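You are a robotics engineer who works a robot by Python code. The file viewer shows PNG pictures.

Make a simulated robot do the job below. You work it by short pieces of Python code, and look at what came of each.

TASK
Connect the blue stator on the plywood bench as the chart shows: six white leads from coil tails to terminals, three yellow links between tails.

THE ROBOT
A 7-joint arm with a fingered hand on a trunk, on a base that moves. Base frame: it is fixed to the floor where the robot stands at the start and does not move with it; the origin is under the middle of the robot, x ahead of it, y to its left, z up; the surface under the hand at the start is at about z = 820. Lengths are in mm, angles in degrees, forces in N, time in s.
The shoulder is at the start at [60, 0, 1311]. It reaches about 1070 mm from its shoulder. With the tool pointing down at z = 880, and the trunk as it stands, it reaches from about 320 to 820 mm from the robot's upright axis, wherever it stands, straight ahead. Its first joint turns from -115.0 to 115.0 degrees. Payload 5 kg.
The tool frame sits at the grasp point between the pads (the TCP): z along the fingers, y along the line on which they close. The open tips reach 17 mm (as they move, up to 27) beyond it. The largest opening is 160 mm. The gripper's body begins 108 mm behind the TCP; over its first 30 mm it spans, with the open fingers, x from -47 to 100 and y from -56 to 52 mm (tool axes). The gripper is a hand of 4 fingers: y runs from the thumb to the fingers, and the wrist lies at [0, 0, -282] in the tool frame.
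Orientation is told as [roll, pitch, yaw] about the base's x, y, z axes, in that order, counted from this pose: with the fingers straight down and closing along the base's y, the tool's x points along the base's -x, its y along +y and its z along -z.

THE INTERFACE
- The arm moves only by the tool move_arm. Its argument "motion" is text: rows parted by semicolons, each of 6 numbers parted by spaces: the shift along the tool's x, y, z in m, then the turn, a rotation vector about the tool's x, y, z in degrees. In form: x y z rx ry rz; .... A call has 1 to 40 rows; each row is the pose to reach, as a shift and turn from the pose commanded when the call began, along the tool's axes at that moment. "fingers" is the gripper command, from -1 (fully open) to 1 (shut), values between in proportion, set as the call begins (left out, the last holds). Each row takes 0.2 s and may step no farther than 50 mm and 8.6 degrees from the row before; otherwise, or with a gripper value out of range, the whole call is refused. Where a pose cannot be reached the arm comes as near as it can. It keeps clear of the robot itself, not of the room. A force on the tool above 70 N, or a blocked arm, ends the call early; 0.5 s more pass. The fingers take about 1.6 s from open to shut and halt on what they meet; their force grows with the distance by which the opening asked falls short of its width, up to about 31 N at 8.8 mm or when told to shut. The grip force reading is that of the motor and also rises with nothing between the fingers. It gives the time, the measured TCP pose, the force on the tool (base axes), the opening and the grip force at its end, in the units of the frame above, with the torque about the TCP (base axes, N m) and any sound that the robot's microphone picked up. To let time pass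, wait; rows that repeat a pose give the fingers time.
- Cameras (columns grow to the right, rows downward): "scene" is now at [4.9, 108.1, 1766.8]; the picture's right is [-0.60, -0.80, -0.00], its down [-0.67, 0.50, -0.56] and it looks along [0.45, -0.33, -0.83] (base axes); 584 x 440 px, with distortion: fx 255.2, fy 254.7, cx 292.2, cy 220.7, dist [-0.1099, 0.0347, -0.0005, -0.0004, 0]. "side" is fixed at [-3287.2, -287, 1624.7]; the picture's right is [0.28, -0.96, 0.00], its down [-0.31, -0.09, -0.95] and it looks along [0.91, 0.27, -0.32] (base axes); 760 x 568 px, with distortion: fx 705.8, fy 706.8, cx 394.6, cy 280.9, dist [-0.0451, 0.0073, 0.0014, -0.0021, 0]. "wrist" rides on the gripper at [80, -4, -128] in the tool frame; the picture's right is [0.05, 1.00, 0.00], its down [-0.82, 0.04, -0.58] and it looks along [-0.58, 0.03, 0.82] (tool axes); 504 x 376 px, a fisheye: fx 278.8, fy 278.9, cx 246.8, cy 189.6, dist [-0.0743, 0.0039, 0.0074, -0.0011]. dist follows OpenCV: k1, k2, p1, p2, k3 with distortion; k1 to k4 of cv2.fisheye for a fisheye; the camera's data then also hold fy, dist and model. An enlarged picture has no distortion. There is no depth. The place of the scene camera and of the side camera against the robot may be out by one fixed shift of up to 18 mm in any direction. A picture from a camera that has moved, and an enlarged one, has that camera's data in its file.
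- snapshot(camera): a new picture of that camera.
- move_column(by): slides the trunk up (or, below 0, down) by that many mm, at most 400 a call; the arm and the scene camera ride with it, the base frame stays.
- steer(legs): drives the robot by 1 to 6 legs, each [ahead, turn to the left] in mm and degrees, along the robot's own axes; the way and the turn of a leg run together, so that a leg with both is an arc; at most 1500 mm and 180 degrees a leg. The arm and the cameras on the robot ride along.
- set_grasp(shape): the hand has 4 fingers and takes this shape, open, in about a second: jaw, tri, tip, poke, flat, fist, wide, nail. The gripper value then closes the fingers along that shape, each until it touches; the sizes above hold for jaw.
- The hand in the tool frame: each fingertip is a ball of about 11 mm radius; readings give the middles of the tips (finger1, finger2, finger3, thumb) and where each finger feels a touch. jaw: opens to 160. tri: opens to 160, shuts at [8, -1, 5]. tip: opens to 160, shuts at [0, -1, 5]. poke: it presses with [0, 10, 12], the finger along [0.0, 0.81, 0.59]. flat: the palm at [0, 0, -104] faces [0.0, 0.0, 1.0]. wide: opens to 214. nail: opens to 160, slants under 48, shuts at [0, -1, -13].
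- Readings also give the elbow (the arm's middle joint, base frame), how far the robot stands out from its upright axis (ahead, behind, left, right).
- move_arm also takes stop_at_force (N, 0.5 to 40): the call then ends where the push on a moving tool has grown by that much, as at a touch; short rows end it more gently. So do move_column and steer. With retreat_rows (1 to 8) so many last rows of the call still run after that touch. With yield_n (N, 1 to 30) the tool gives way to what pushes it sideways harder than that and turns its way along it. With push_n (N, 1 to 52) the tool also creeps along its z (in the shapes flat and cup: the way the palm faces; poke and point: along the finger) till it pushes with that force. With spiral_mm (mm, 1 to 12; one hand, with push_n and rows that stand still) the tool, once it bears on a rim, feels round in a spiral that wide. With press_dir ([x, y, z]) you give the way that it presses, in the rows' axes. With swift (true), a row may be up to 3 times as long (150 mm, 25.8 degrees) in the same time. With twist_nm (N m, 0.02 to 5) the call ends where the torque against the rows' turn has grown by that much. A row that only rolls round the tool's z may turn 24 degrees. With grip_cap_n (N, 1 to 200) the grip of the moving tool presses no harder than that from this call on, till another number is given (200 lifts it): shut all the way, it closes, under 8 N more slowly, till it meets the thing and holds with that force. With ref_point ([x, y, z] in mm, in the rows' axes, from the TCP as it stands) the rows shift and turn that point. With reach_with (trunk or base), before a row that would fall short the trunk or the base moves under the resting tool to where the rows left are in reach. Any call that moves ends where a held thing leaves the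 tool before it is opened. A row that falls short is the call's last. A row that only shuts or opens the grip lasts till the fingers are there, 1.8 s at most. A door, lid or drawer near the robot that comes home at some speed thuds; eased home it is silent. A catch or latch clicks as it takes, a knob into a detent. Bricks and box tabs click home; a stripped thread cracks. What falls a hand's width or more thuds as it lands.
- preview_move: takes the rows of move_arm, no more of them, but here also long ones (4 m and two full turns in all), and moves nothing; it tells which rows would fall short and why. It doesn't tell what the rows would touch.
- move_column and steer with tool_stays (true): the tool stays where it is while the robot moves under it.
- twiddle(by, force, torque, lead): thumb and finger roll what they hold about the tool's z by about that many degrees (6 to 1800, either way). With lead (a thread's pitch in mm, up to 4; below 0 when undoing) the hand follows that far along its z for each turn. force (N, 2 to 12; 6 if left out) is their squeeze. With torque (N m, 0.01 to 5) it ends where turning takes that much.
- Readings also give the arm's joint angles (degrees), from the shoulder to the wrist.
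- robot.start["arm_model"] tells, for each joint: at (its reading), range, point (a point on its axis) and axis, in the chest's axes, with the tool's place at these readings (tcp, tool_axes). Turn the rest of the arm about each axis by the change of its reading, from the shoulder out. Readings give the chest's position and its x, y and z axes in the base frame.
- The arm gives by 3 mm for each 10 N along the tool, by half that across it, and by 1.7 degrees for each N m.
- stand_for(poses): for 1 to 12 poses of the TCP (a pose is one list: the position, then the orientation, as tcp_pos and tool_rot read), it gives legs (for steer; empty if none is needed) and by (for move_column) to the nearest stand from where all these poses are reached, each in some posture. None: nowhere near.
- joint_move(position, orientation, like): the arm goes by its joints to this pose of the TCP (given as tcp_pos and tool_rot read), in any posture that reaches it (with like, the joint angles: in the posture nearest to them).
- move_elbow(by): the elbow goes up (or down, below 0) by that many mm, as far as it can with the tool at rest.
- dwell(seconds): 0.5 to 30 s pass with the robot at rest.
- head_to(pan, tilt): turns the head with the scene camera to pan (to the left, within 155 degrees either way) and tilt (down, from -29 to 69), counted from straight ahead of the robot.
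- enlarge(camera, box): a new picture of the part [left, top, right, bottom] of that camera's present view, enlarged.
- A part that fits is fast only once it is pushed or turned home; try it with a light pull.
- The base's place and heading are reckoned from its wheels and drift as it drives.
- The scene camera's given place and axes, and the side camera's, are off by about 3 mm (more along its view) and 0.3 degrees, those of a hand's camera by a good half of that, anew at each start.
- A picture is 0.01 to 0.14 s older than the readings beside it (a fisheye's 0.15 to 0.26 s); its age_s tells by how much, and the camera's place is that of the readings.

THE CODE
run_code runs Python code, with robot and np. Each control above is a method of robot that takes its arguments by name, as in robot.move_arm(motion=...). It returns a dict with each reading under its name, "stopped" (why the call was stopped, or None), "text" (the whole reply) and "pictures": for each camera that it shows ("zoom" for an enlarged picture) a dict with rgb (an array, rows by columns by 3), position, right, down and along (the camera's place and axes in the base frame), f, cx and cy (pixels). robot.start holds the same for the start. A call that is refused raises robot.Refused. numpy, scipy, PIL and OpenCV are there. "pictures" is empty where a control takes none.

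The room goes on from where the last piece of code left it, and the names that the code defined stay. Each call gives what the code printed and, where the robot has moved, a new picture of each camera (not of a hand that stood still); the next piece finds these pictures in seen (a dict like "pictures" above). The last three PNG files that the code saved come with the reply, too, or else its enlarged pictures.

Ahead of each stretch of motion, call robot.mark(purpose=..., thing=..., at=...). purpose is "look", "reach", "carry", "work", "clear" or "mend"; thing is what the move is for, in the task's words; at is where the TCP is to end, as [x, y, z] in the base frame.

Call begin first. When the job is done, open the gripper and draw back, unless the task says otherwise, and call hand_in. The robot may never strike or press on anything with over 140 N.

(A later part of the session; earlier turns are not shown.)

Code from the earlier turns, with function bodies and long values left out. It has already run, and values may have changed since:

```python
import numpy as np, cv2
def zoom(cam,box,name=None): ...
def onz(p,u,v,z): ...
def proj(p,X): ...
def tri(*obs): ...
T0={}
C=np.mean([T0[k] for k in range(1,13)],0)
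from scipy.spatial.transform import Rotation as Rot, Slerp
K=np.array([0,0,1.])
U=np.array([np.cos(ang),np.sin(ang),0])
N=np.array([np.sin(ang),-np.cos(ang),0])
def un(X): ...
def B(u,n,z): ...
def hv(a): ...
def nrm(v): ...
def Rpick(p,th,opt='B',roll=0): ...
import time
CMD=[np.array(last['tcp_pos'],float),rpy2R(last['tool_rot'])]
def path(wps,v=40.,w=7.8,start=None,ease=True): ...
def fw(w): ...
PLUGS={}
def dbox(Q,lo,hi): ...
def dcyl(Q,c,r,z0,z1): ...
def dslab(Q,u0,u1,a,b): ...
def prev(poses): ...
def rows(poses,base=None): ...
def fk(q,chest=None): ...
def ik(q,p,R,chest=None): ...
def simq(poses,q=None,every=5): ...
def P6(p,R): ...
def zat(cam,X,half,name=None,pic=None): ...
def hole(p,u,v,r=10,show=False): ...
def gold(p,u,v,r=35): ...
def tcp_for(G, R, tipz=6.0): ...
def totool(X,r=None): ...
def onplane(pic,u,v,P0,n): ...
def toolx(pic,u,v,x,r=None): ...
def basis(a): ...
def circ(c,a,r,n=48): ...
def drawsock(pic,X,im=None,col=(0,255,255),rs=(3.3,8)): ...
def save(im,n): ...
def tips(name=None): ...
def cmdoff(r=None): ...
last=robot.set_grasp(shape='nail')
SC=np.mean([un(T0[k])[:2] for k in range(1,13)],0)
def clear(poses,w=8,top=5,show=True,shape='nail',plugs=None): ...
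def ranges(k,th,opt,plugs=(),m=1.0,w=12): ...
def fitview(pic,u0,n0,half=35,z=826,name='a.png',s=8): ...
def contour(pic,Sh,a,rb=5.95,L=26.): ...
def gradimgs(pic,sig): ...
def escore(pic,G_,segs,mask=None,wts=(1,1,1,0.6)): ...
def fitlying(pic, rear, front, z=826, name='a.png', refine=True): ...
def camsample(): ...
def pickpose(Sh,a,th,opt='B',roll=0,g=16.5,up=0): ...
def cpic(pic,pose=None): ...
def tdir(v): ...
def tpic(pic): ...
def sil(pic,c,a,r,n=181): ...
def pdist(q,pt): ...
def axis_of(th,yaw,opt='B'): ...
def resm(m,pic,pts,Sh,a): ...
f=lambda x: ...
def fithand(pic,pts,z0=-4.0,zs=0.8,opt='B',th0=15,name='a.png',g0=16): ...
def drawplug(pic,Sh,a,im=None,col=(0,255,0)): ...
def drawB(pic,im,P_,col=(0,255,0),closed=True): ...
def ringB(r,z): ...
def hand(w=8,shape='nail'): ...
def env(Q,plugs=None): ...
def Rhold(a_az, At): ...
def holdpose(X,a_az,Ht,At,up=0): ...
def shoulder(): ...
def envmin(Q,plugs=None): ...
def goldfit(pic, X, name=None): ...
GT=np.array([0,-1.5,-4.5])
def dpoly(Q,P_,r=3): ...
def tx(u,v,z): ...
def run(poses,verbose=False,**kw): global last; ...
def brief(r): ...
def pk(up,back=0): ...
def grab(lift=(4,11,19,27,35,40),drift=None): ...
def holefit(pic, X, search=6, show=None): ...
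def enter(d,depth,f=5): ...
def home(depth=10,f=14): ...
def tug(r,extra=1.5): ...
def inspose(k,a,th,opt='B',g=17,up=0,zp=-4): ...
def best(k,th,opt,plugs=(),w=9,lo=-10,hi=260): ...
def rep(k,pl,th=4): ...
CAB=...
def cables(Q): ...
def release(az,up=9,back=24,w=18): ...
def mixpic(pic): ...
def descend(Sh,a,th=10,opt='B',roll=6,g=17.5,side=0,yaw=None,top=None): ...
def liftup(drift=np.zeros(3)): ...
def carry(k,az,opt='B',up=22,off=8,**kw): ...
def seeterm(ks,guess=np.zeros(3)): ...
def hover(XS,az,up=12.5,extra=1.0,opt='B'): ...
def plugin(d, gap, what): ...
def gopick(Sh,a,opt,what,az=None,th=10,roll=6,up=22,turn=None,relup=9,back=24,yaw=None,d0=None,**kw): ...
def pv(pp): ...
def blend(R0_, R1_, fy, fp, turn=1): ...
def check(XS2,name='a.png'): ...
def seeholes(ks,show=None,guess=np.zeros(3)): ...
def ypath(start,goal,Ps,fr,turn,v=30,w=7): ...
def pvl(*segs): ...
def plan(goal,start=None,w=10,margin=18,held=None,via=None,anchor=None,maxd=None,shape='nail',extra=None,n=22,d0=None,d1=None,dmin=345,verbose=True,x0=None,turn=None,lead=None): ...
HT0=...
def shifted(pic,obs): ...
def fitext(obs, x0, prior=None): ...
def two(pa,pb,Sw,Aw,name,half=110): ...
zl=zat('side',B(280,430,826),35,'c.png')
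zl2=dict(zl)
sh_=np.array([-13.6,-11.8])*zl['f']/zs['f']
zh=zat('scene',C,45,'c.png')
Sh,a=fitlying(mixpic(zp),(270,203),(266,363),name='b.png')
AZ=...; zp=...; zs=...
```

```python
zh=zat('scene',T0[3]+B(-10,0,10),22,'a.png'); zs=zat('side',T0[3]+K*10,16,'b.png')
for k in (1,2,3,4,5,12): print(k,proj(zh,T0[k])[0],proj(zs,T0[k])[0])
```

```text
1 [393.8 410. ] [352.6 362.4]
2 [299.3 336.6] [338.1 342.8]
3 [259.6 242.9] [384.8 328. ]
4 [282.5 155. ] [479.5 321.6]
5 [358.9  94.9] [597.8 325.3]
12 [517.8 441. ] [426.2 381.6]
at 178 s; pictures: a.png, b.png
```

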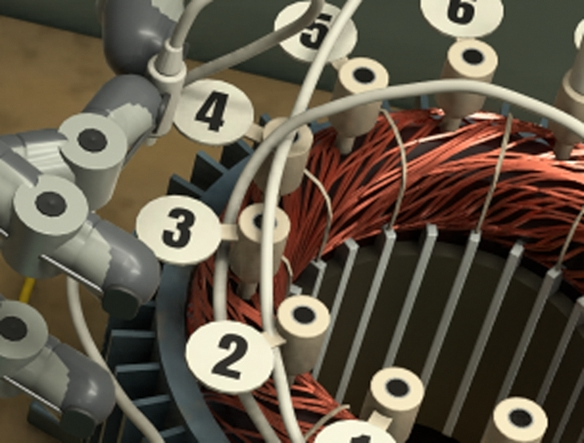

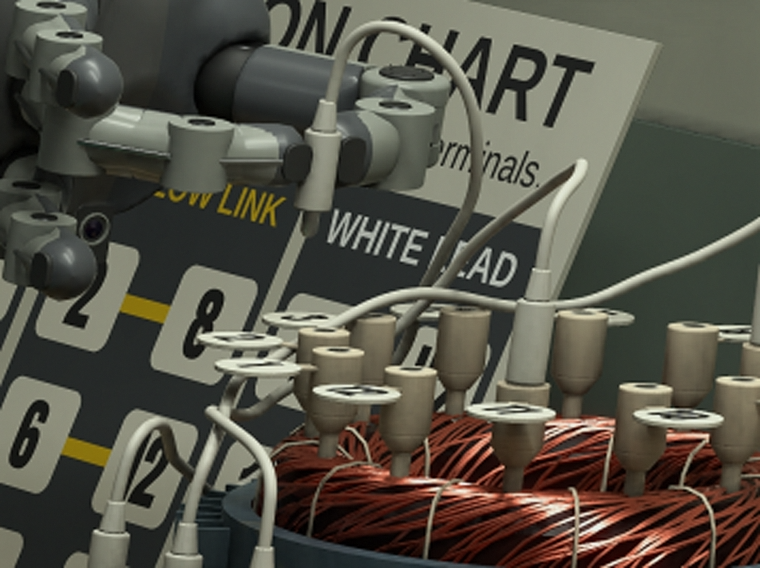

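```python
def touchz():
    t=last['touch']; return (t[1][2]+t[3][2])/2
pts=dict(front=[(160,425),(182,437),(214,443),(252,440),(277,428),(290,407)],rear=[(148,148),(305,152),(159,121),(292,124),(227,192)],cone=[(188,20),(268,20)],tip=[(216,490),(193,480),(240,481),(185,460),(248,461)])
for z0 in (-6.5,-5,-3.5): Ht,At=fithand(zp,pts,z0=z0,zs=0.05,name=None,th0=5,g0=17)
Ht,At=fithand(zp,pts,zs=5,name=None,th0=5,g0=17); print('touch z',touchz())
zs2=shifted(zs,[(T0[1],(338,350)),(T0[12],(411,369)),(T0[4],(465,309.5)),(T0[5],(583,313)),(T0[2],(324,330))])
zh2=shifted(zh,[(T0[1],(395,387)),(T0[2],(303,314)),(T0[5],(363,75)),(T0[12],(520,419))])
X,e=tri((zs2,323,130),(zh2,167,66)); print('rear face',un(X),e)
zh3=zat('scene',T0[3]+B(35,0,40),15); print(zh3['f'])
pw=robot.snapshot(camera='wrist')['pictures']['wrist']
for z0 in (-6.5,-5,-3.5):
    H_,A_=fithand(zp,pts,z0=z0,zs=0.05,name=None,th0=5,g0=17); print(un(CMD[0]+CMD[1]@(H_-25.8*A_)))
XS=seeholes([1,12,5]); 
```

```text
g 16.5 y -2.5 z -6.5 tilt 4.8 yaw 1.2 rms 1.4 pin [-23.4  -2.1  -4.5]
g 17.6 y -2.5 z -5.0 tilt 3.8 yaw 1.2 rms 1.2 pin [-24.5  -2.   -3.3]
g 18.6 y -2.5 z -3.5 tilt 2.9 yaw 1.2 rms 1.3 pin [-25.6  -2.   -2.2]
g 17.8 y -2.5 z -4.8 tilt 3.7 yaw 1.2 rms 1.2 pin [-24.7  -2.   -3.2]
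touch z -5.35
shift [-14.6 -12.4] spread [0.4 0.2]
shift [  2.8 -21.9] spread [1.2 1.2]
rear face [ 104.1  595.8 1079.7] [0.06, 0.06]
3691.5
g 16.5 y -2.5 z -6.5 tilt 4.8 yaw 1.2 rms 1.4 pin [-23.4  -2.1  -4.5]
[ 104.5  594.8 1081.8]
g 17.6 y -2.5 z -5.0 tilt 3.8 yaw 1.2 rms 1.2 pin [-24.5  -2.   -3.3]
[ 102.9  594.7 1080.6]
g 18.6 y -2.5 z -3.5 tilt 2.9 yaw 1.2 rms 1.3 pin [-25.6  -2.   -2.2]
[ 101.3  594.6 1079.4]
1 [   9.2  540.2 1024.8] shift [-4.2 -1.6  0. ] r 3.22 score 26.3 
12 [ -28.6  540.5 1024.8] shift [-4.8 -1.6  0. ] r 3.17 score 29.0 
5 [  39.   657.6 1024.8] shift [-7.7 -4.3  0. ] r 3.25 score 6.4 BAD
dz [0.9, 2.2, 2.0] -> 1.7 pic minus CMD [ 1.5  0.8 -1.7]
at 178 s; pictures: 412_zoom.png, 413_zoom.png, 414_zoom.png
```

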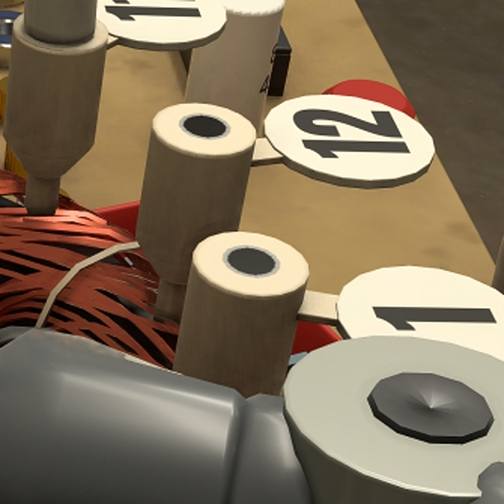

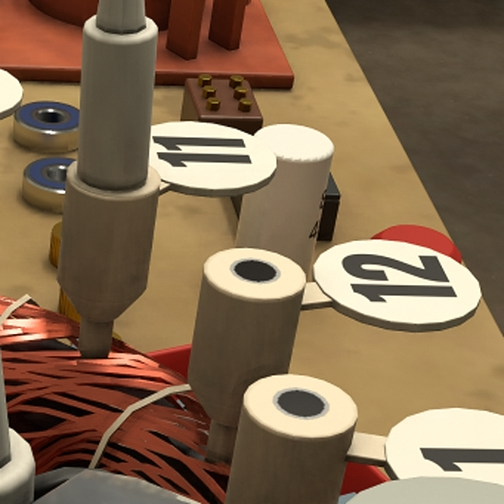

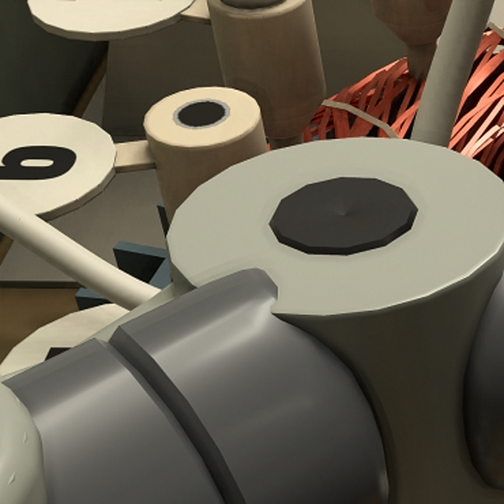

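```python
Ht,At=fithand(zp,pts,z0=touchz()-0.2,zs=0.5,name=None,th0=5,g0=17)
XS=T0[3]+B(-1.5,-0.8,1.7); AZ=26; rad=nrm((T0[3]-B(*SC,0))*[1,1,0])
A2=Rot.from_rotvec([0,1.0,0],degrees=True).as_matrix()@At; R=Rhold(AZ,A2)
def at(X,gap): return (X+K*gap-R@(Ht+7*At),R)
pp=path([at(XS+rad*22,8),at(XS+rad*8,4.8),at(XS-rad*24,4.8)],v=9,w=2.5)+path([at(XS-rad*10,5.5),at(XS,5.5)],start=at(XS-rad*24,4.8),v=8)
print(len(pp),pv(pp+[at(XS,-12)])); c=clear(pp,6,top=4)
if c>4:
    r=run(pp); time.sleep(0.6)
    zh=zat('scene',T0[3]+B(-10,0,10),22,'c.png'); zs=zat('side',T0[3]+K*10,16,'b.png'); zp=zoom('wrist',[200,150,294,244],'a.png')
```

```text
g 17.4 y -2.5 z -5.2 tilt 4.0 yaw 1.2 rms 1.2 pin [-24.4  -2.   -3.5]
15 every row is in reach
clear: labels-idle 3@9, tails-th 19@6, coil-idle 36@9, plugW2-idle 42@9
at 178 s; pictures: scene, wrist, side
```

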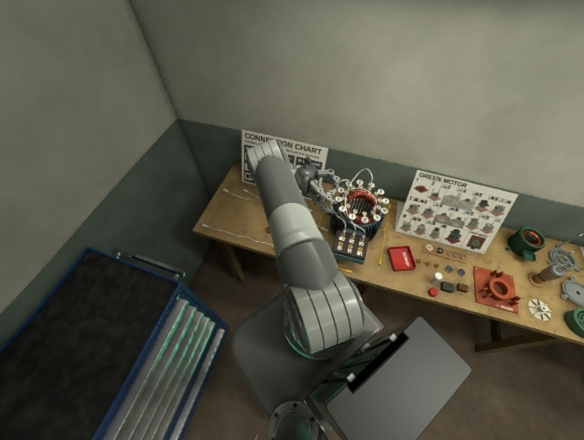

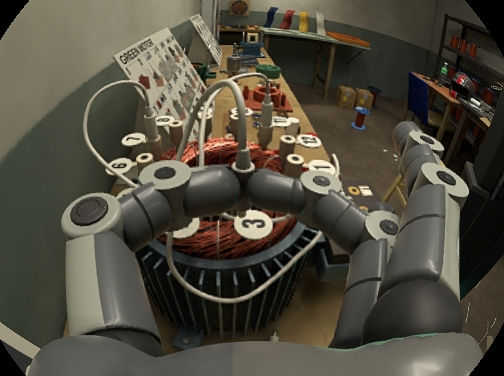

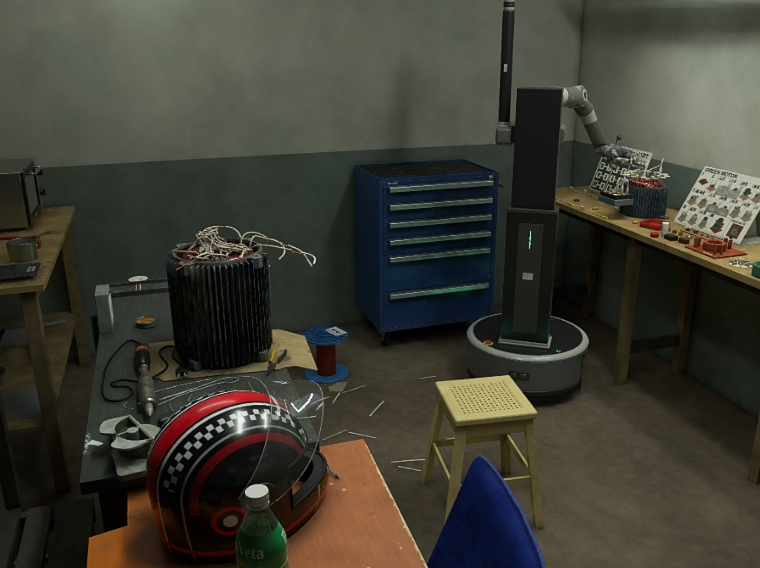

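```python
AZ=24; R=Rhold(AZ,A2)
pp=path([at(XS+rad*22,8),at(XS+rad*8,4.8),at(XS-rad*22,4.8)],v=9,w=2.5)+path([at(XS-rad*10,5.5),at(XS,5.5)],start=at(XS-rad*22,4.8),v=8)
t=pv(pp+[at(XS,-12)]); print(len(pp),t); c=clear(pp,6,top=4)
if c>4 and 'every' in t:
    r=run(pp); time.sleep(0.6)
    zh=zat('scene',T0[3]+B(-10,0,10),22,'c.png'); zs=zat('side',T0[3]+K*10,16,'b.png'); zp=zoom('wrist',[200,150,294,244],'a.png')
```

```text
15 would fall short: row 4, 5 (row 4: joint 7 at its end (1 is at the shoulder); short by 8.0 mm and 2.0 degrees; another posture of the arm reaches the 
clear: labels-idle 5@9, tails-th 19@6, coil-idle 38@9, plugW2-idle 43@9
at 178 s; pictures: scene, wrist, side
```

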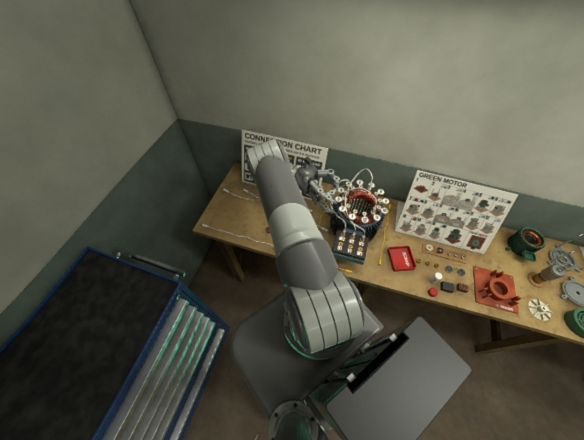

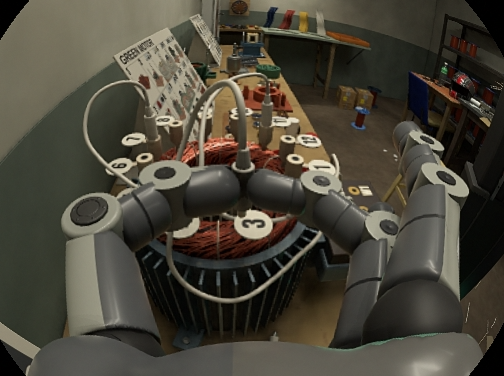

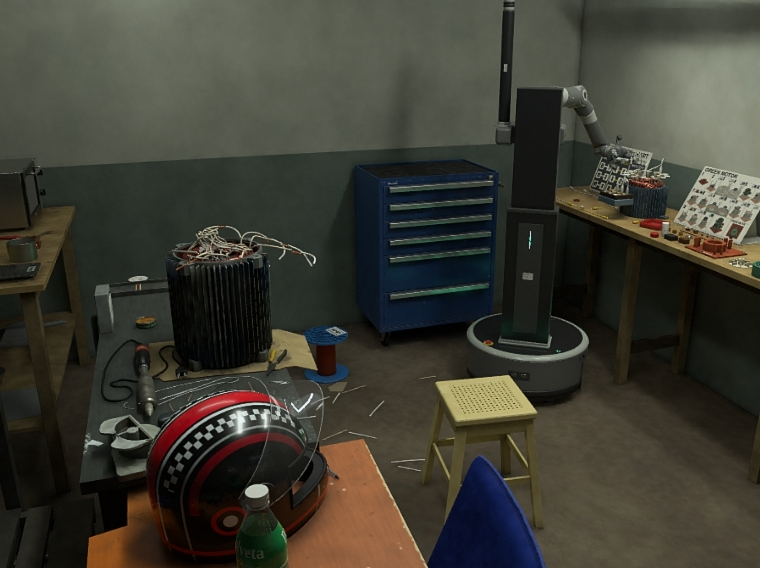

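```python
done_=False
for AZ,dep in ((28,19),(30,18),(32,17),(32,15)):
    R=Rhold(AZ,A2); inw=nrm(-rad+N*0.25)
    pp=path([at(XS+rad*22,8),at(XS+rad*8,4.8),at(XS+inw*dep,4.8)],v=9,w=2.5)+path([at(XS+inw*8,5.5),at(XS,5.5)],start=at(XS+inw*dep,4.8),v=8)
    t=pv(pp+[at(XS,-12)]); print(AZ,dep,len(pp),t); c=clear(pp,6,top=2)
    if c>3.5 and 'every' in t:
        r=run(pp); time.sleep(0.6)
        zh=zat('scene',T0[3]+B(-10,0,10),22,'c.png'); zs=zat('side',T0[3]+K*10,16,'b.png'); zp=zoom('wrist',[200,150,294,244],'a.png'); break
```

```text
28 19 13 every row is in reach
clear: labels-idle 4@8, tails-th 19@5
t 180.9 un [  59.8  588.6 1055.1] err [ 1.9  0.4 -0.8] rot [-0.1  0.2  0.3] F [0.4, 0.5, -0.3] w 2.6 g 19.6 elbow [ 253.  364. 1364.] q [  22.   86.  -13.   58.  -90.  123. -167.] 
    ['touch: [-, [-1.1, 3.3, -4.6], -, [-0.8, -7.2, -5.0]]']
at 181 s; pictures: scene, wrist, side, c.png, b.png, a.png
```

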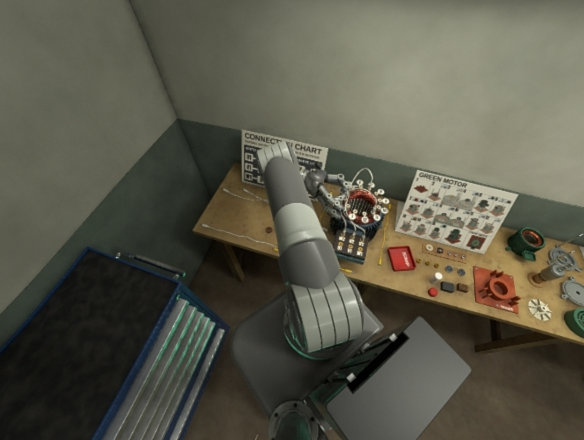

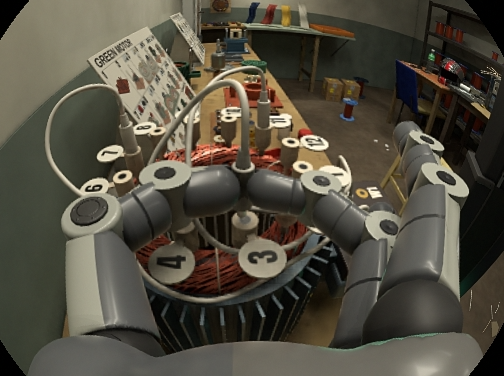

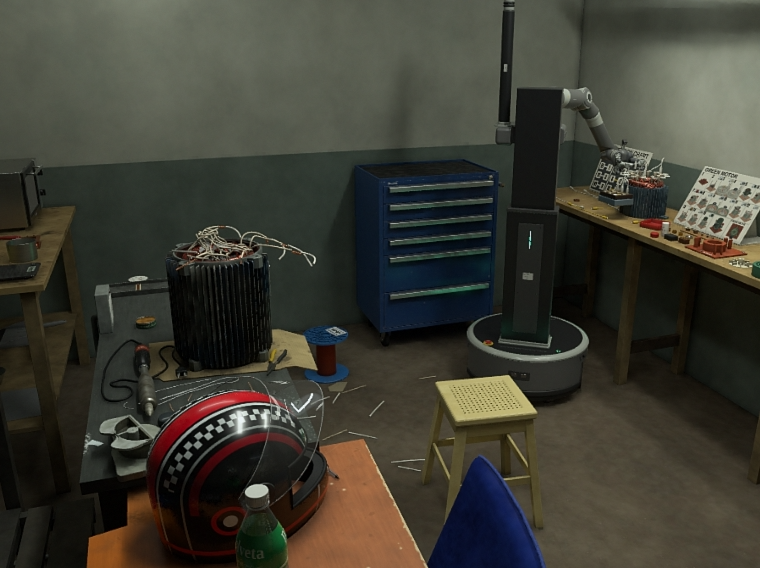

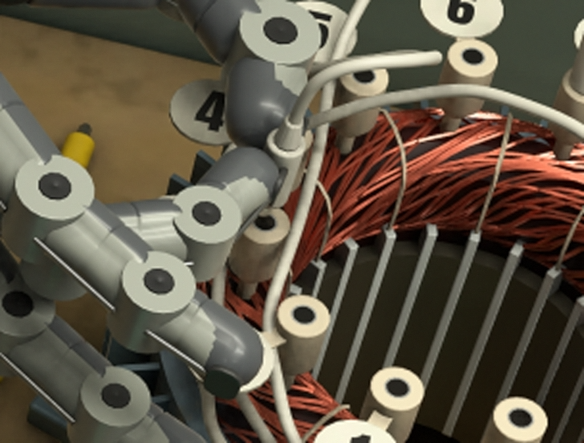

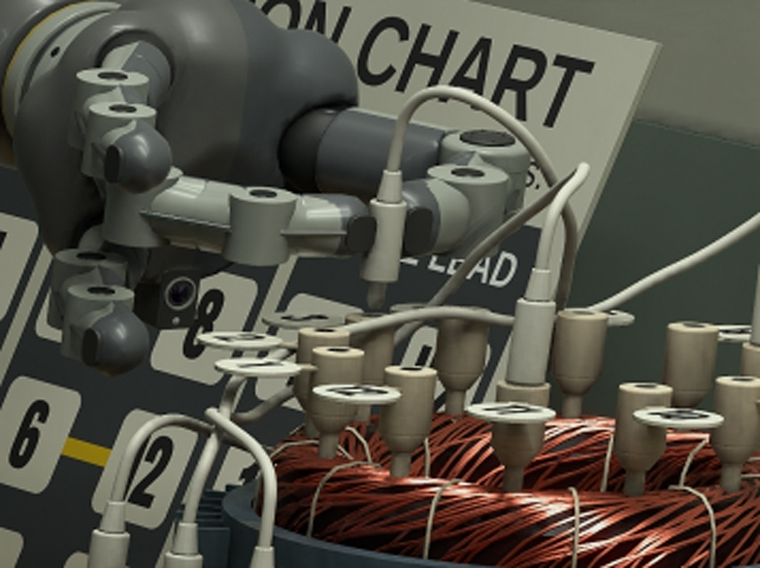

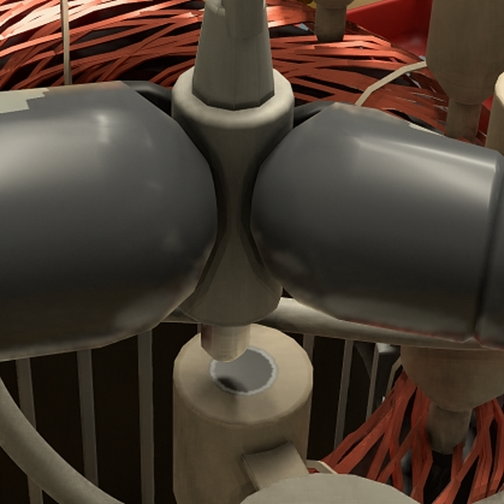

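```python
import inspect
print(CMD)
print(PLUGS.keys(), CAB.keys())
zp=zoom('wrist',[200,150,294,244],'a.png') if 'name' in inspect.signature(zoom).parameters else None
```

```text
[array([ 385.7, -447.9, 1055.9]), array([[-0.1, -0.5, -0.9],
       [-0. ,  0.9, -0.5],
       [ 1. , -0. , -0.1]])]
dict_keys(['U2', 7, 'V2', 11, 'W2']) dict_keys(['7', '11'])
at 181 s; pictures: a.png
```

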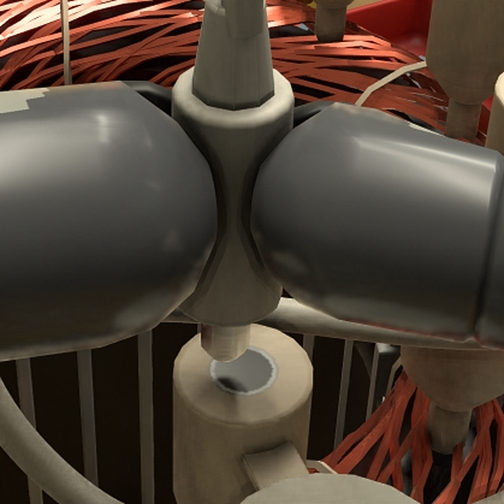

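```python
print(XS,Ht,At,AZ)
Xh=onz(cpic(zp),243,370,XS[2])
print('hole',Xh,Xh-XS)
d,gap=check(Xh)
print(d,gap)
```

```text
[ 391.8 -447.5 1026.5] [-17.4  -2.2  -4. ] [-1.   0.   0.1] 28
hole [ 390.8 -445.6 1026.5] [-1.   1.9  0. ]
socket [  63.5  589.3 1026.5] offset [ 0.2 -2.1 -5.5]
[-1.   1.9 -0. ] 5.5
at 181 s; pictures: a.png
```

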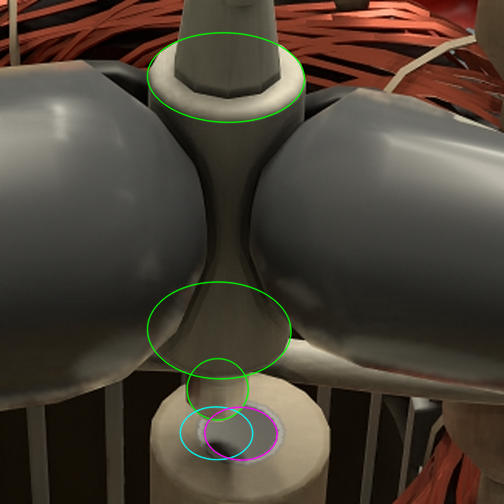

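```python
d2=d+hv(AZ+90)*0.35
r,ok=plugin(d2,gap,'white lead into tail 3'); print(ok, r['text'][-400:])
zp=zoom('wrist',[180,125,310,255],'a.png')
```

```text
t 183.1 un [  59.3  587.6 1048.1] err [ 1.   1.9 -0. ] rot [ 0.  -0.1  0.1] F [-0.2, -0.1, 0.4] w 2.6 g 19.9 elbow [ 251.  366. 1362.] q [  22.   87.  -12.   58.  -92.  124. -166.] STOP stopped in row 8: the force on the tool changed by as much as was aske
    ['touch: [-, [-0.1, 3.4, -5.1], -, [-1.0, -7.7, -4.8]]']
went [ 0.3 -2.5 -7.8]
pin in by about 5.0
t 185.1 un [  58.1  586.8 1043.4] err [-0.1  1.1  4.2] rot [-0.2 -0.   0.2] F [-0.2, -1.8, 7.4] w 2.0 g 19.8 elbow [ 250.  365. 1357.] q [  22.   88.  -12.   56.  -92.  124. -166.] 
    ['touch: [-, [0.0, 4.0, -5.1], -, [-1.9, -7.2, -5.6]]', 'heard: snap']
went [ 0.   0.  -8.9]
t 185.9 un [  58.3  586.7 1043.6] err [0.1 1.  0.3] rot [-0.1  0.1  0. ] F [2.0, -3.6, -3.4] w 1.9 g 19.7 elbow [ 250.  364. 1358.] q [  22.   88.  -12.   57.  -92.  124. -166.] 
    ['mean force: [1.43, -3.17, -3.3]', 'touch: [-, [0.2, 2.6, -5.1], -, [-2.8, -7.6, -4.8]]']
True 2.4, 87.6, -12.0, 56.8, -91.8, 123.8, -166.5]
elbow: [414.2, -153.8, 1358.0]
joints allow a turn about the tool's z of: [340.0, 0.0]
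trunk travel left (down, up): [-989.0, 1.0]
robot x, y, heading: [-1.0, 2.4, -0.1]
stands out: [702.0, 302.0, 345.0, 499.0]
chest position: [0.7, -0.8, 1380.1]
chest axes: [[1.0, 0.0, -0.0003], [0.0, 1.0, 0.0005], [0.0003, -0.0005, 1.0]]
head pan, tilt: [-36.7, 56.2]
at 186 s; pictures: scene, wrist, side, a.png
```

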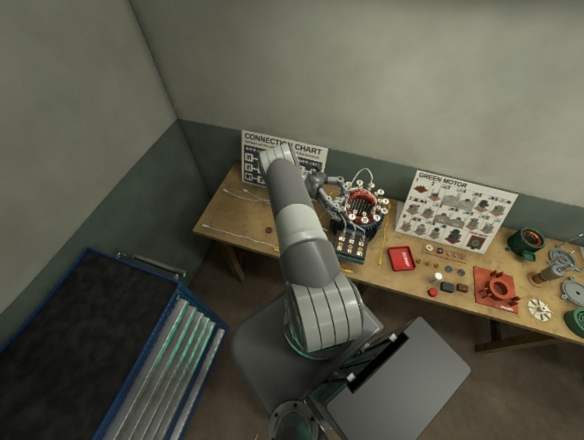

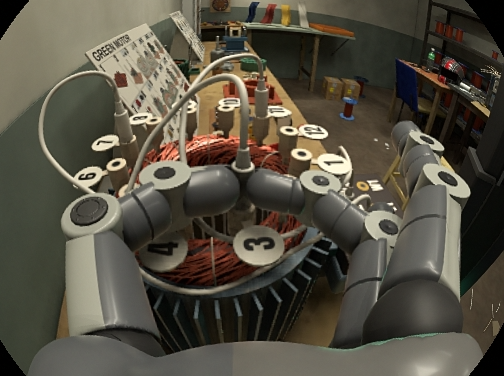

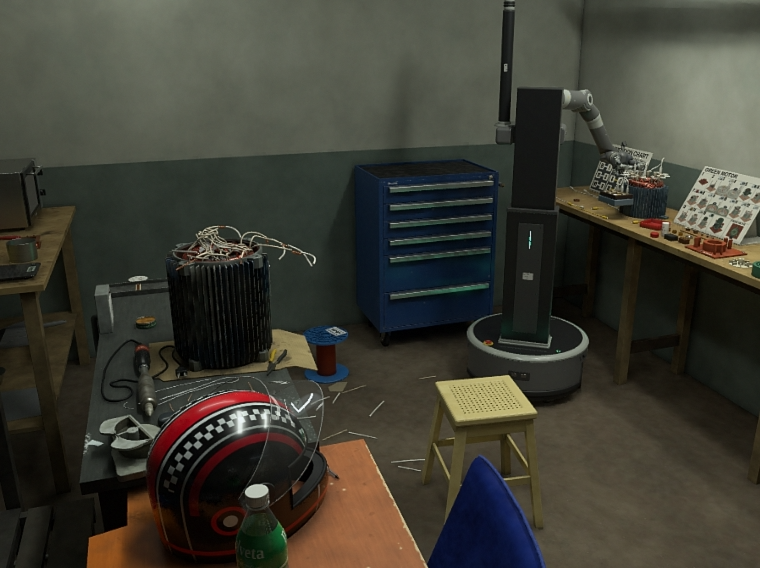

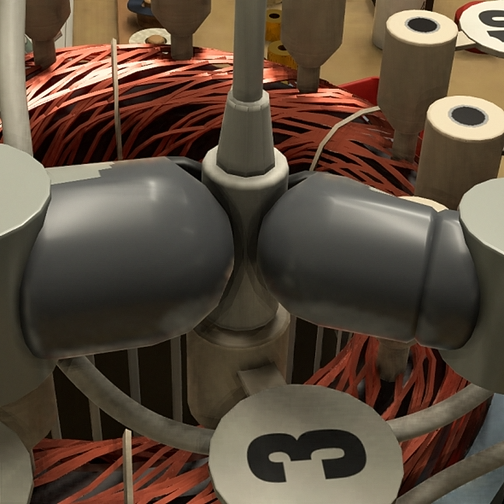

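```python
PLUGS[3]=1
CAB['3']=[(35,476,975),(50,490,1000),(85,540,1005),(105,600,1005),(95,650,1015),(65,655,1045),(55,635,1090),(60,605,1105),(64,592,1085),(64,592,1060)]
sc=robot.snapshot(camera='scene')['pictures']['scene']
z1=zoom('scene',[190,150,350,270],'a.png')
z2=zoom('scene',[290,160,420,290],'b.png')
z3=zoom('side',[585,135,685,225],'c.png')
```

```text
at 186 s; pictures: a.png, b.png, c.png
```

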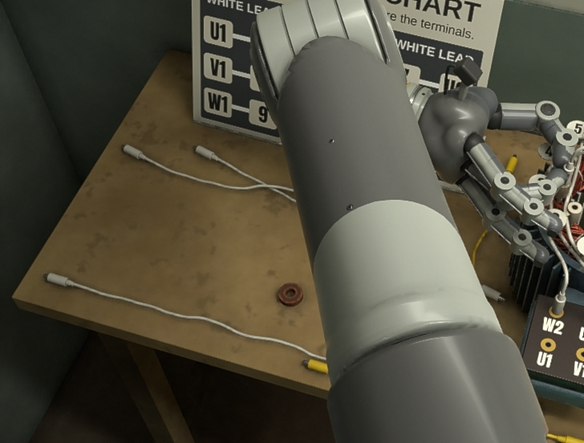

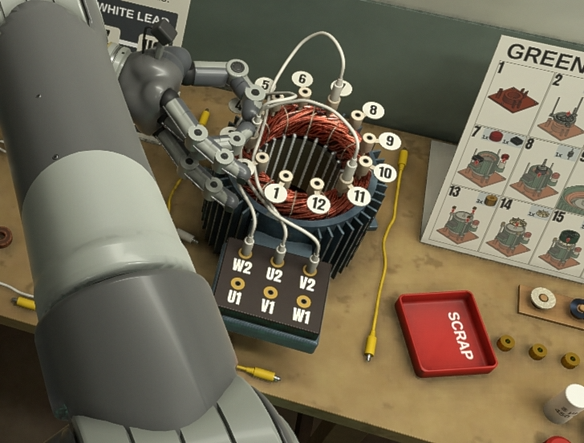

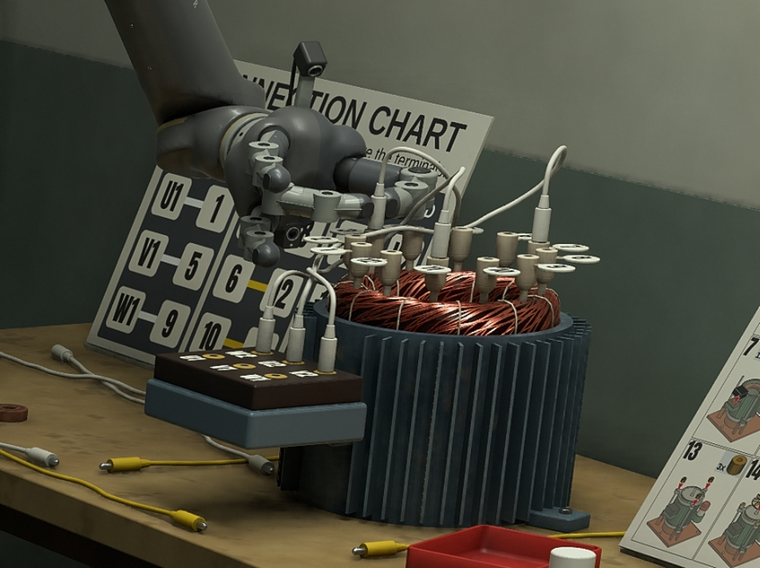

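```python
Sh=B(187,393.5,826); a=hv(215)
zp=gopick(Sh,a,'A','near plug of the front white lead',az=28,th=9,roll=6)
```

```text
cost 18.6 mid [[114.0, 560.0, 1041.0], [154.0, 492.0, 989.0], [188.0, 423.0, 918.0]]
13 rows
clear: labels-th 20@2, plug3-th 20@0, table-th 23@12, tails-th 28@0
every row is in reach
t 187.6 un [  82.2  588.6 1054. ] err [ 0.1 -0.1  1.7] rot [0.  0.  0.1] F [0.2, 0.3, -1.0] w 18.7 g 0.0 elbow [ 260.  359. 1354.] q [  20.   88.  -14.   54.  -91.  127. -171.] 
t 190.6 un [204.8 391.9 844.8] err [1.  0.3 1.1] rot [ 0.1 -0.   0.1] F [-0.1, -0.4, -1.1] w 18.7 g 0.0 elbow [  78.  410. 1478.] q [  53.   70.   26.  111.  -84.   38. -103.]
at 191 s; pictures: scene, wrist, side, a.png
```

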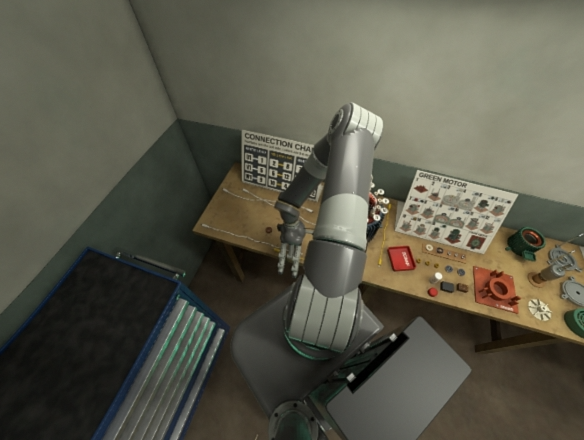

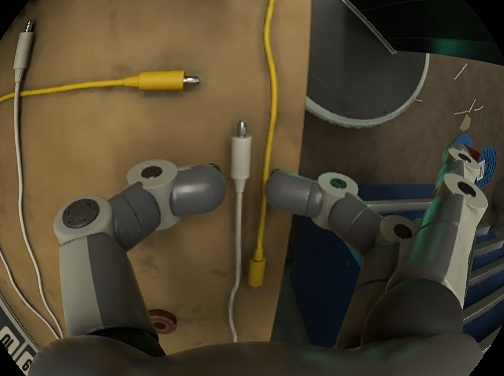

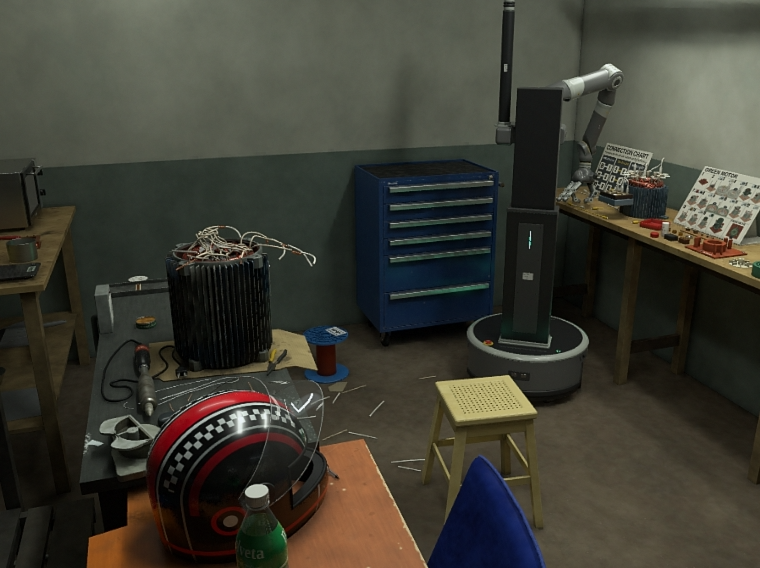

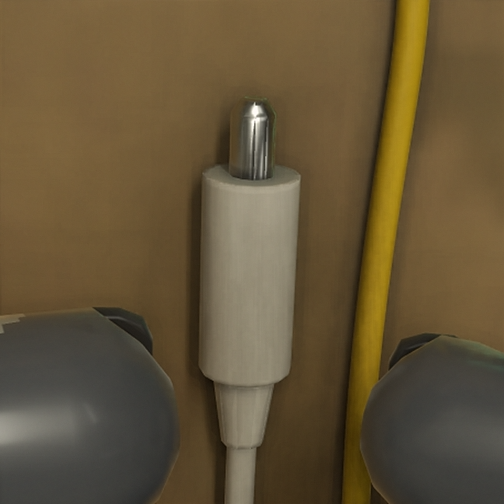

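```python
mp=mixpic(zp)
Sh,a=fitlying(mp,(245,372),(251,175))
for q in [(412,0),(390,200),(372,320),(355,470)]: print(un(onz(mp,*q,822)))
print(last['fingertips'], GT)
for roll in (6,8):
  for side in (0,-3):
    R=Rpick(a,9,'A',roll); y=nrm(R[:,1]*[1,1,0]); P0=Sh-a*17.5+y*side-R@GT
    print(roll,side,[un(P0+R@np.array(t)) for t in (last['fingertips'][1],last['fingertips'][3])])
```

```text
shoulder [186.6 394.5 826. ] dir 215.4
[167.6 376.  822. ]
[191.7 376.5 822. ]
[207.8 377.4 822. ]
[229.9 378.  822. ]
[[30.2, 124.4, -15.3], [0.0, 20.1, -11.7], [-29.9, 122.8, -12.9], [0.0, -22.2, -13.6]] [ 0.  -1.5 -4.5]
6 0 [array([205.1, 373.7, 835.3]), array([205.6, 415.9, 832.8])]
6 -3 [array([205.1, 376.7, 835.3]), array([205.7, 418.9, 832.8])]
8 0 [array([205.1, 374. , 836. ]), array([205.6, 416.1, 832. ])]
8 -3 [array([205.1, 377. , 836. ]), array([205.7, 419.1, 832. ])]
at 191 s; pictures: a.png
```

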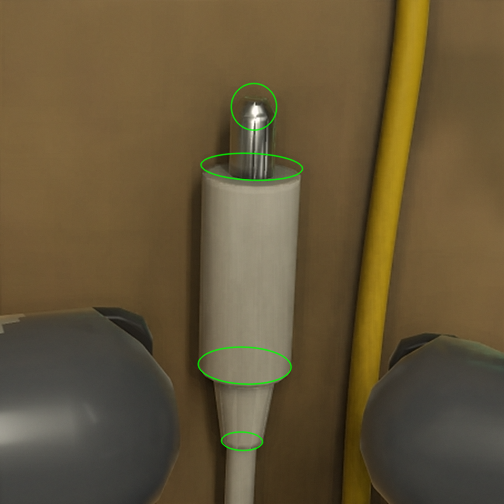

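```python
Sh=Sh-a*0.6
r=descend(Sh,a,th=9,opt='A',roll=7,g=17.5,side=-2.3)
zp=zoom('wrist',[200,136,294,230],'a.png')
```

```text
t 193.5 un [205.  395.6 822.9] err [ 1.  1. -0.] rot [-0.1  0.2  0.2] F [-0.2, -0.8, 1.6] w 18.5 g 0.0 elbow [  87.  412. 1455.] q [  52.   73.   25.  108.  -83.   38. -106.] STOP stopped in row 11: the force on the tool changed by as much as was ask
    ['touch: [-, -, -, [-8.6, -23.5, -1.8]]']
above plan 1.1
at 194 s; pictures: scene, wrist, side, a.png
```

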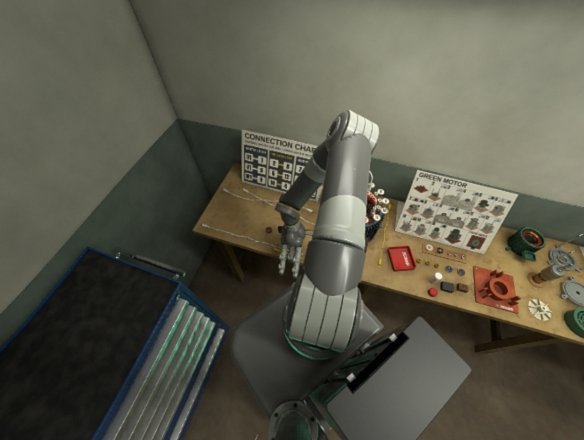

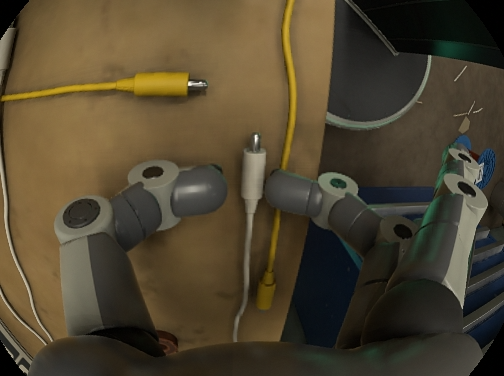

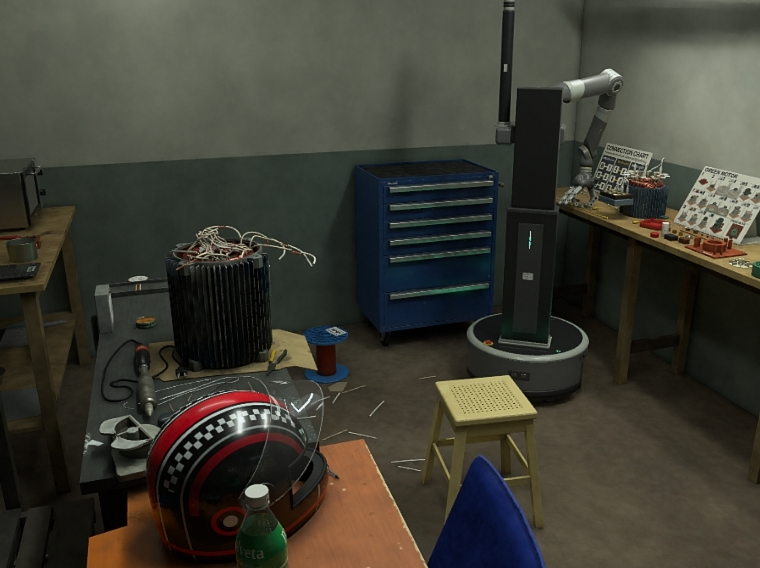

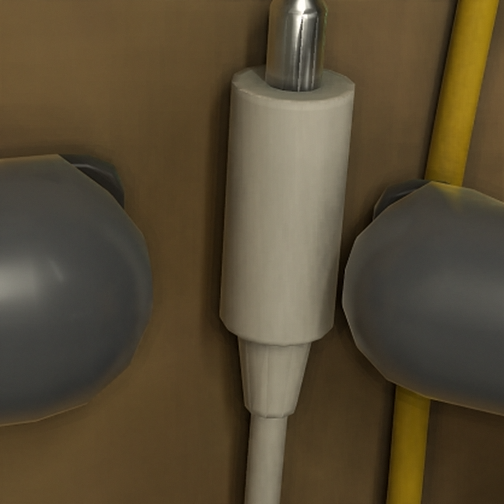

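```python
r=grab()
zp=zoom('wrist',[210,146,284,220],'a.png')
print(r['width'],r['grip_force'],r['touch'])
```

```text
t 196.2 un [205.2 395.7 820.8] err [1.2 1.  0.7] rot [0.  0.1 0.3] F [0.0, -0.9, 3.0] w 6.7 g 7.8 elbow [  85.  414. 1455.] q [  52.   73.   25.  107.  -83.   38. -106.] 
    ['mean force: [-0.17, -0.25, 3.23]', 'touch: [-, [3.2, 7.5, -5.6], -, [3.7, -4.4, -5.5]]']
   tips [[29.8, 98.8, 3.4], [0.0, 15.3, -11.4], [-29.6, 99.1, 2.9], [0.1, -12.2, -14.8]]
6.7 7.8 [None, [3.2, 7.5, -5.6], None, [3.7, -4.4, -5.5]]
at 196 s; pictures: scene, wrist, side, a.png
```

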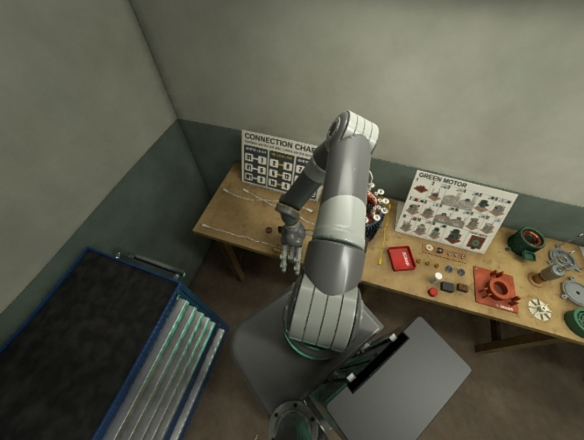

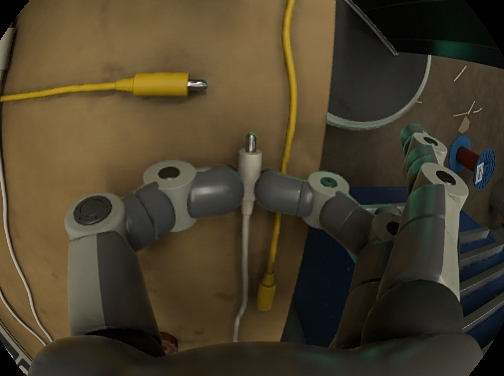

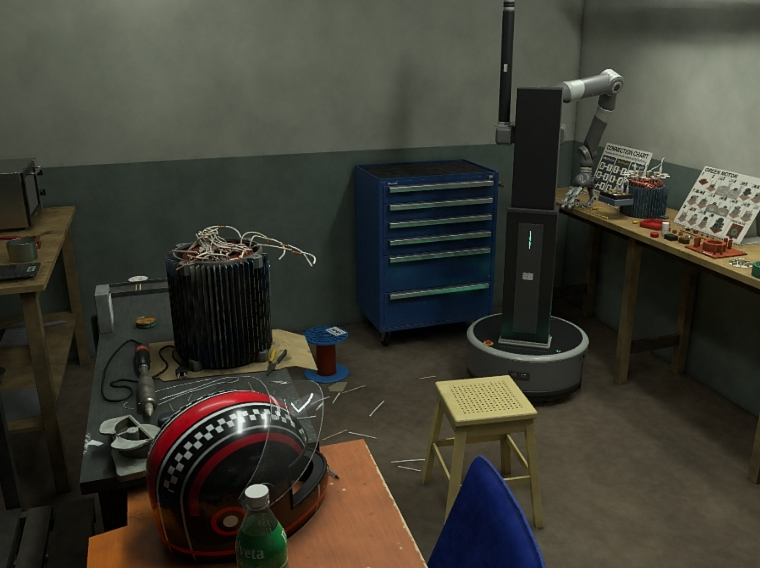

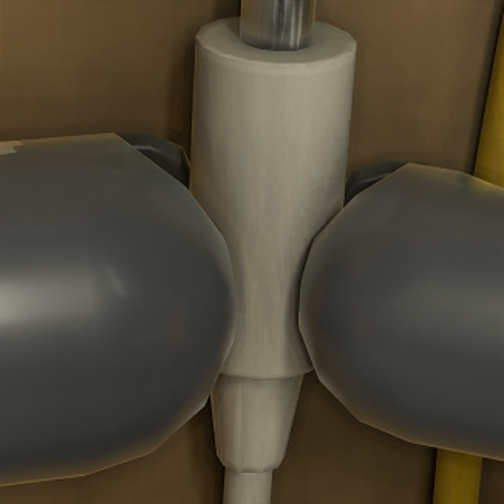

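```python
rep('V1',list(PLUGS))
p0,Rc=CMD[0].copy(),CMD[1]
lift=[(p0+K*h+(-U*6+N*4)*d_,Rc) for h,d_ in ((4,0),(11,0),(19,0.1),(28,0.4),(38,1))]
PP={}
for az in (110,135):
    pp,ok=carry('V1',az,'A',up=20,off=6,start=lift[-1],extra=cables,lead=0.3)
    print(az,ok,pvl(lift,pp)); PP[az]=pp
```

```text
V1 ['U2', 7, 'V2', 11, 'W2', 3] B [[70, 175]] (5@175) | A [[75, 180]] (5@75)
cost 234.8 mid [[203.0, 425.0, 907.0], [202.0, 476.0, 950.0], [155.0, 494.0, 988.0]]
25 rows
clear: board-idle 15@24, plugW2-th 23@20, plugU2-th 37@21, table-th 41@0
every row is in reach
110 True every row is in reach
cost 330.6 mid [[146.0, 413.0, 963.0], [51.0, 445.0, 1033.0], [-31.0, 471.0, 1053.0]]
21 rows
clear: board-idle 9@19, labels-th 24@8, plugV2-th 32@18, plugU2-f2 38@18
would fall short: row 9, 10, 11, 12, 13, 14, 15, 16, 17, 18, 19, 20, 21, 22 (row 9: joint 1 at its end (1 is at the shoulder); short by 5.0 mm and 1.0 degrees; another posture of the arm reaches the last pose; with reach_with the robot looks for a place from which the rows are in reach)
135 False would fall short: row 14, 15, 16, 17, 18, 19, 20, 21, 22, 23, 24, 25, 26 (row 14: joint 1 at its end (1 is at the shoulder); short by 5.0 mm and 1.0 d
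at 196 s; pictures: scene, wrist, side
```

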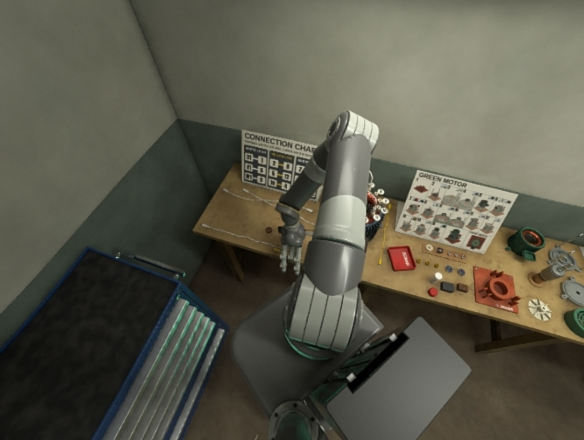

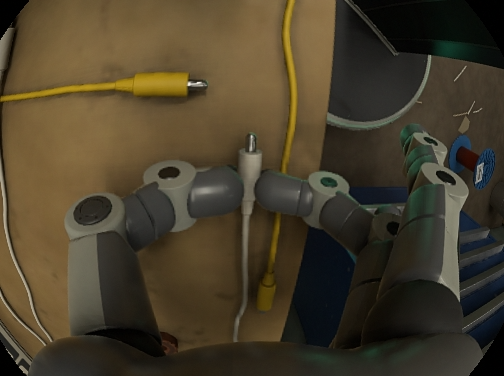

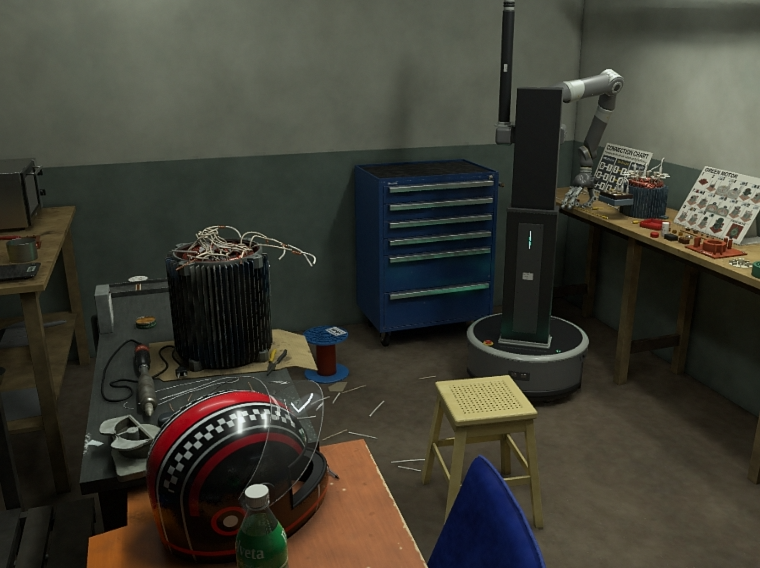

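```python
for az in (80,90):
    for ld in (None,-0.4):
        pp,ok=carry('V1',az,'A',up=20,off=6,start=lift[-1],extra=cables,lead=ld)
        print(az,ld,ok,pvl(lift,pp)); PP[az,ld]=pp
    print(clear([holdpose(T0['V1'],az,HT0*[-1,1,1],axis_of(4.5,0,'A'),up=0)],8))
    simq(lift+pp,every=50)
```

```text
cost 43.2 mid [[175.0, 408.0, 904.0], [118.0, 420.0, 951.0], [44.0, 423.0, 984.0]]
25 rows
clear: board-idle -1@23, stator-idle 9@24, plugW2-f2 15@24, labels-idle 16@24
every row is in reach
80 None False every row is in reach
cost 59.4 mid [[188.0, 416.0, 889.0], [156.0, 458.0, 930.0], [75.0, 451.0, 977.0]]
27 rows
clear: board-idle 0@26, stator-idle 9@26, plugW2-f2 15@26, labels-idle 16@26
would fall short: row 22, 23, 24, 25, 26, 27, 28 (row 22: the arm would meet the robot's body; short by 4.0 mm and 2.0 degrees; another posture of the arm reaches the last pose; with reach_with the robot looks for a place from which the rows are in reach)
80 -0.4 False would fall short: row 27, 28, 29, 30, 31, 32 (row 27: the arm would meet the robot's body; short by 4.0 mm and 2.0 degrees; another posture of the arm
clear: board-idle -5@0, stator-idle 3@0, plugW2-f2 8@0, coil-idle 22@0, plugU2-f2 24@0
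-5.251854346621826
0 [  52.4   72.9   25.3  108.1  -83.1   38.2 -105.4] elbow [  82.8  413.5 1458.7] wrist [ 248.3  428.4 1100.2] 
31 [ 179.2  150.9   11.8  120.8 -295.7  110.6  -38.1] elbow [ -82.8  -45.8 1022. ] wrist [195.9 233.3 998.1] 
cost 41.9 mid [[180.0, 409.0, 898.0], [129.0, 422.0, 944.0], [52.0, 422.0, 983.0]]
24 rows
clear: board-idle 6@23, plugW2-f2 22@23, stator-idle 26@23, table-idle 26@9
every row is in reach
90 None True every row is in reach
cost 63.3 mid [[186.0, 414.0, 892.0], [160.0, 459.0, 928.0], [87.0, 455.0, 974.0]]
25 rows
clear: board-idle 6@24, plugW2-th 20@14, stator-idle 26@24, labels-idle 28@24
would fall short: row 22, 23, 24, 25, 26 (row 22: the arm would meet the robot's body; short by 15.0 mm and 5.0 degrees; another posture of the arm reaches the last pose; with reach_with the robot looks for a place from which the rows are in reach)
90 -0.4 False would fall short: row 27, 28, 29, 30 (row 27: the arm would meet the robot's body; short by 14.0 mm and 5.0 degrees; another posture of the arm reache
clear: board-idle 1@0, plugW2-f2 15@0, stator-idle 20@0, plugU2-f2 27@0, labels-idle 35@0
0.5693954043125018
0 [  52.4   72.9   25.3  108.1  -83.1   38.2 -105.4] elbow [  82.8  413.5 1458.7] wrist [ 248.3  428.4 1100.2] 
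29 [ 171.1  141.9   15.3  125.1 -289.   104.3  -31. ] elbow [-143.1  -48.3 1051.2] wrist [158.6 201.3 998.1]
at 196 s; pictures: scene, wrist, side
```

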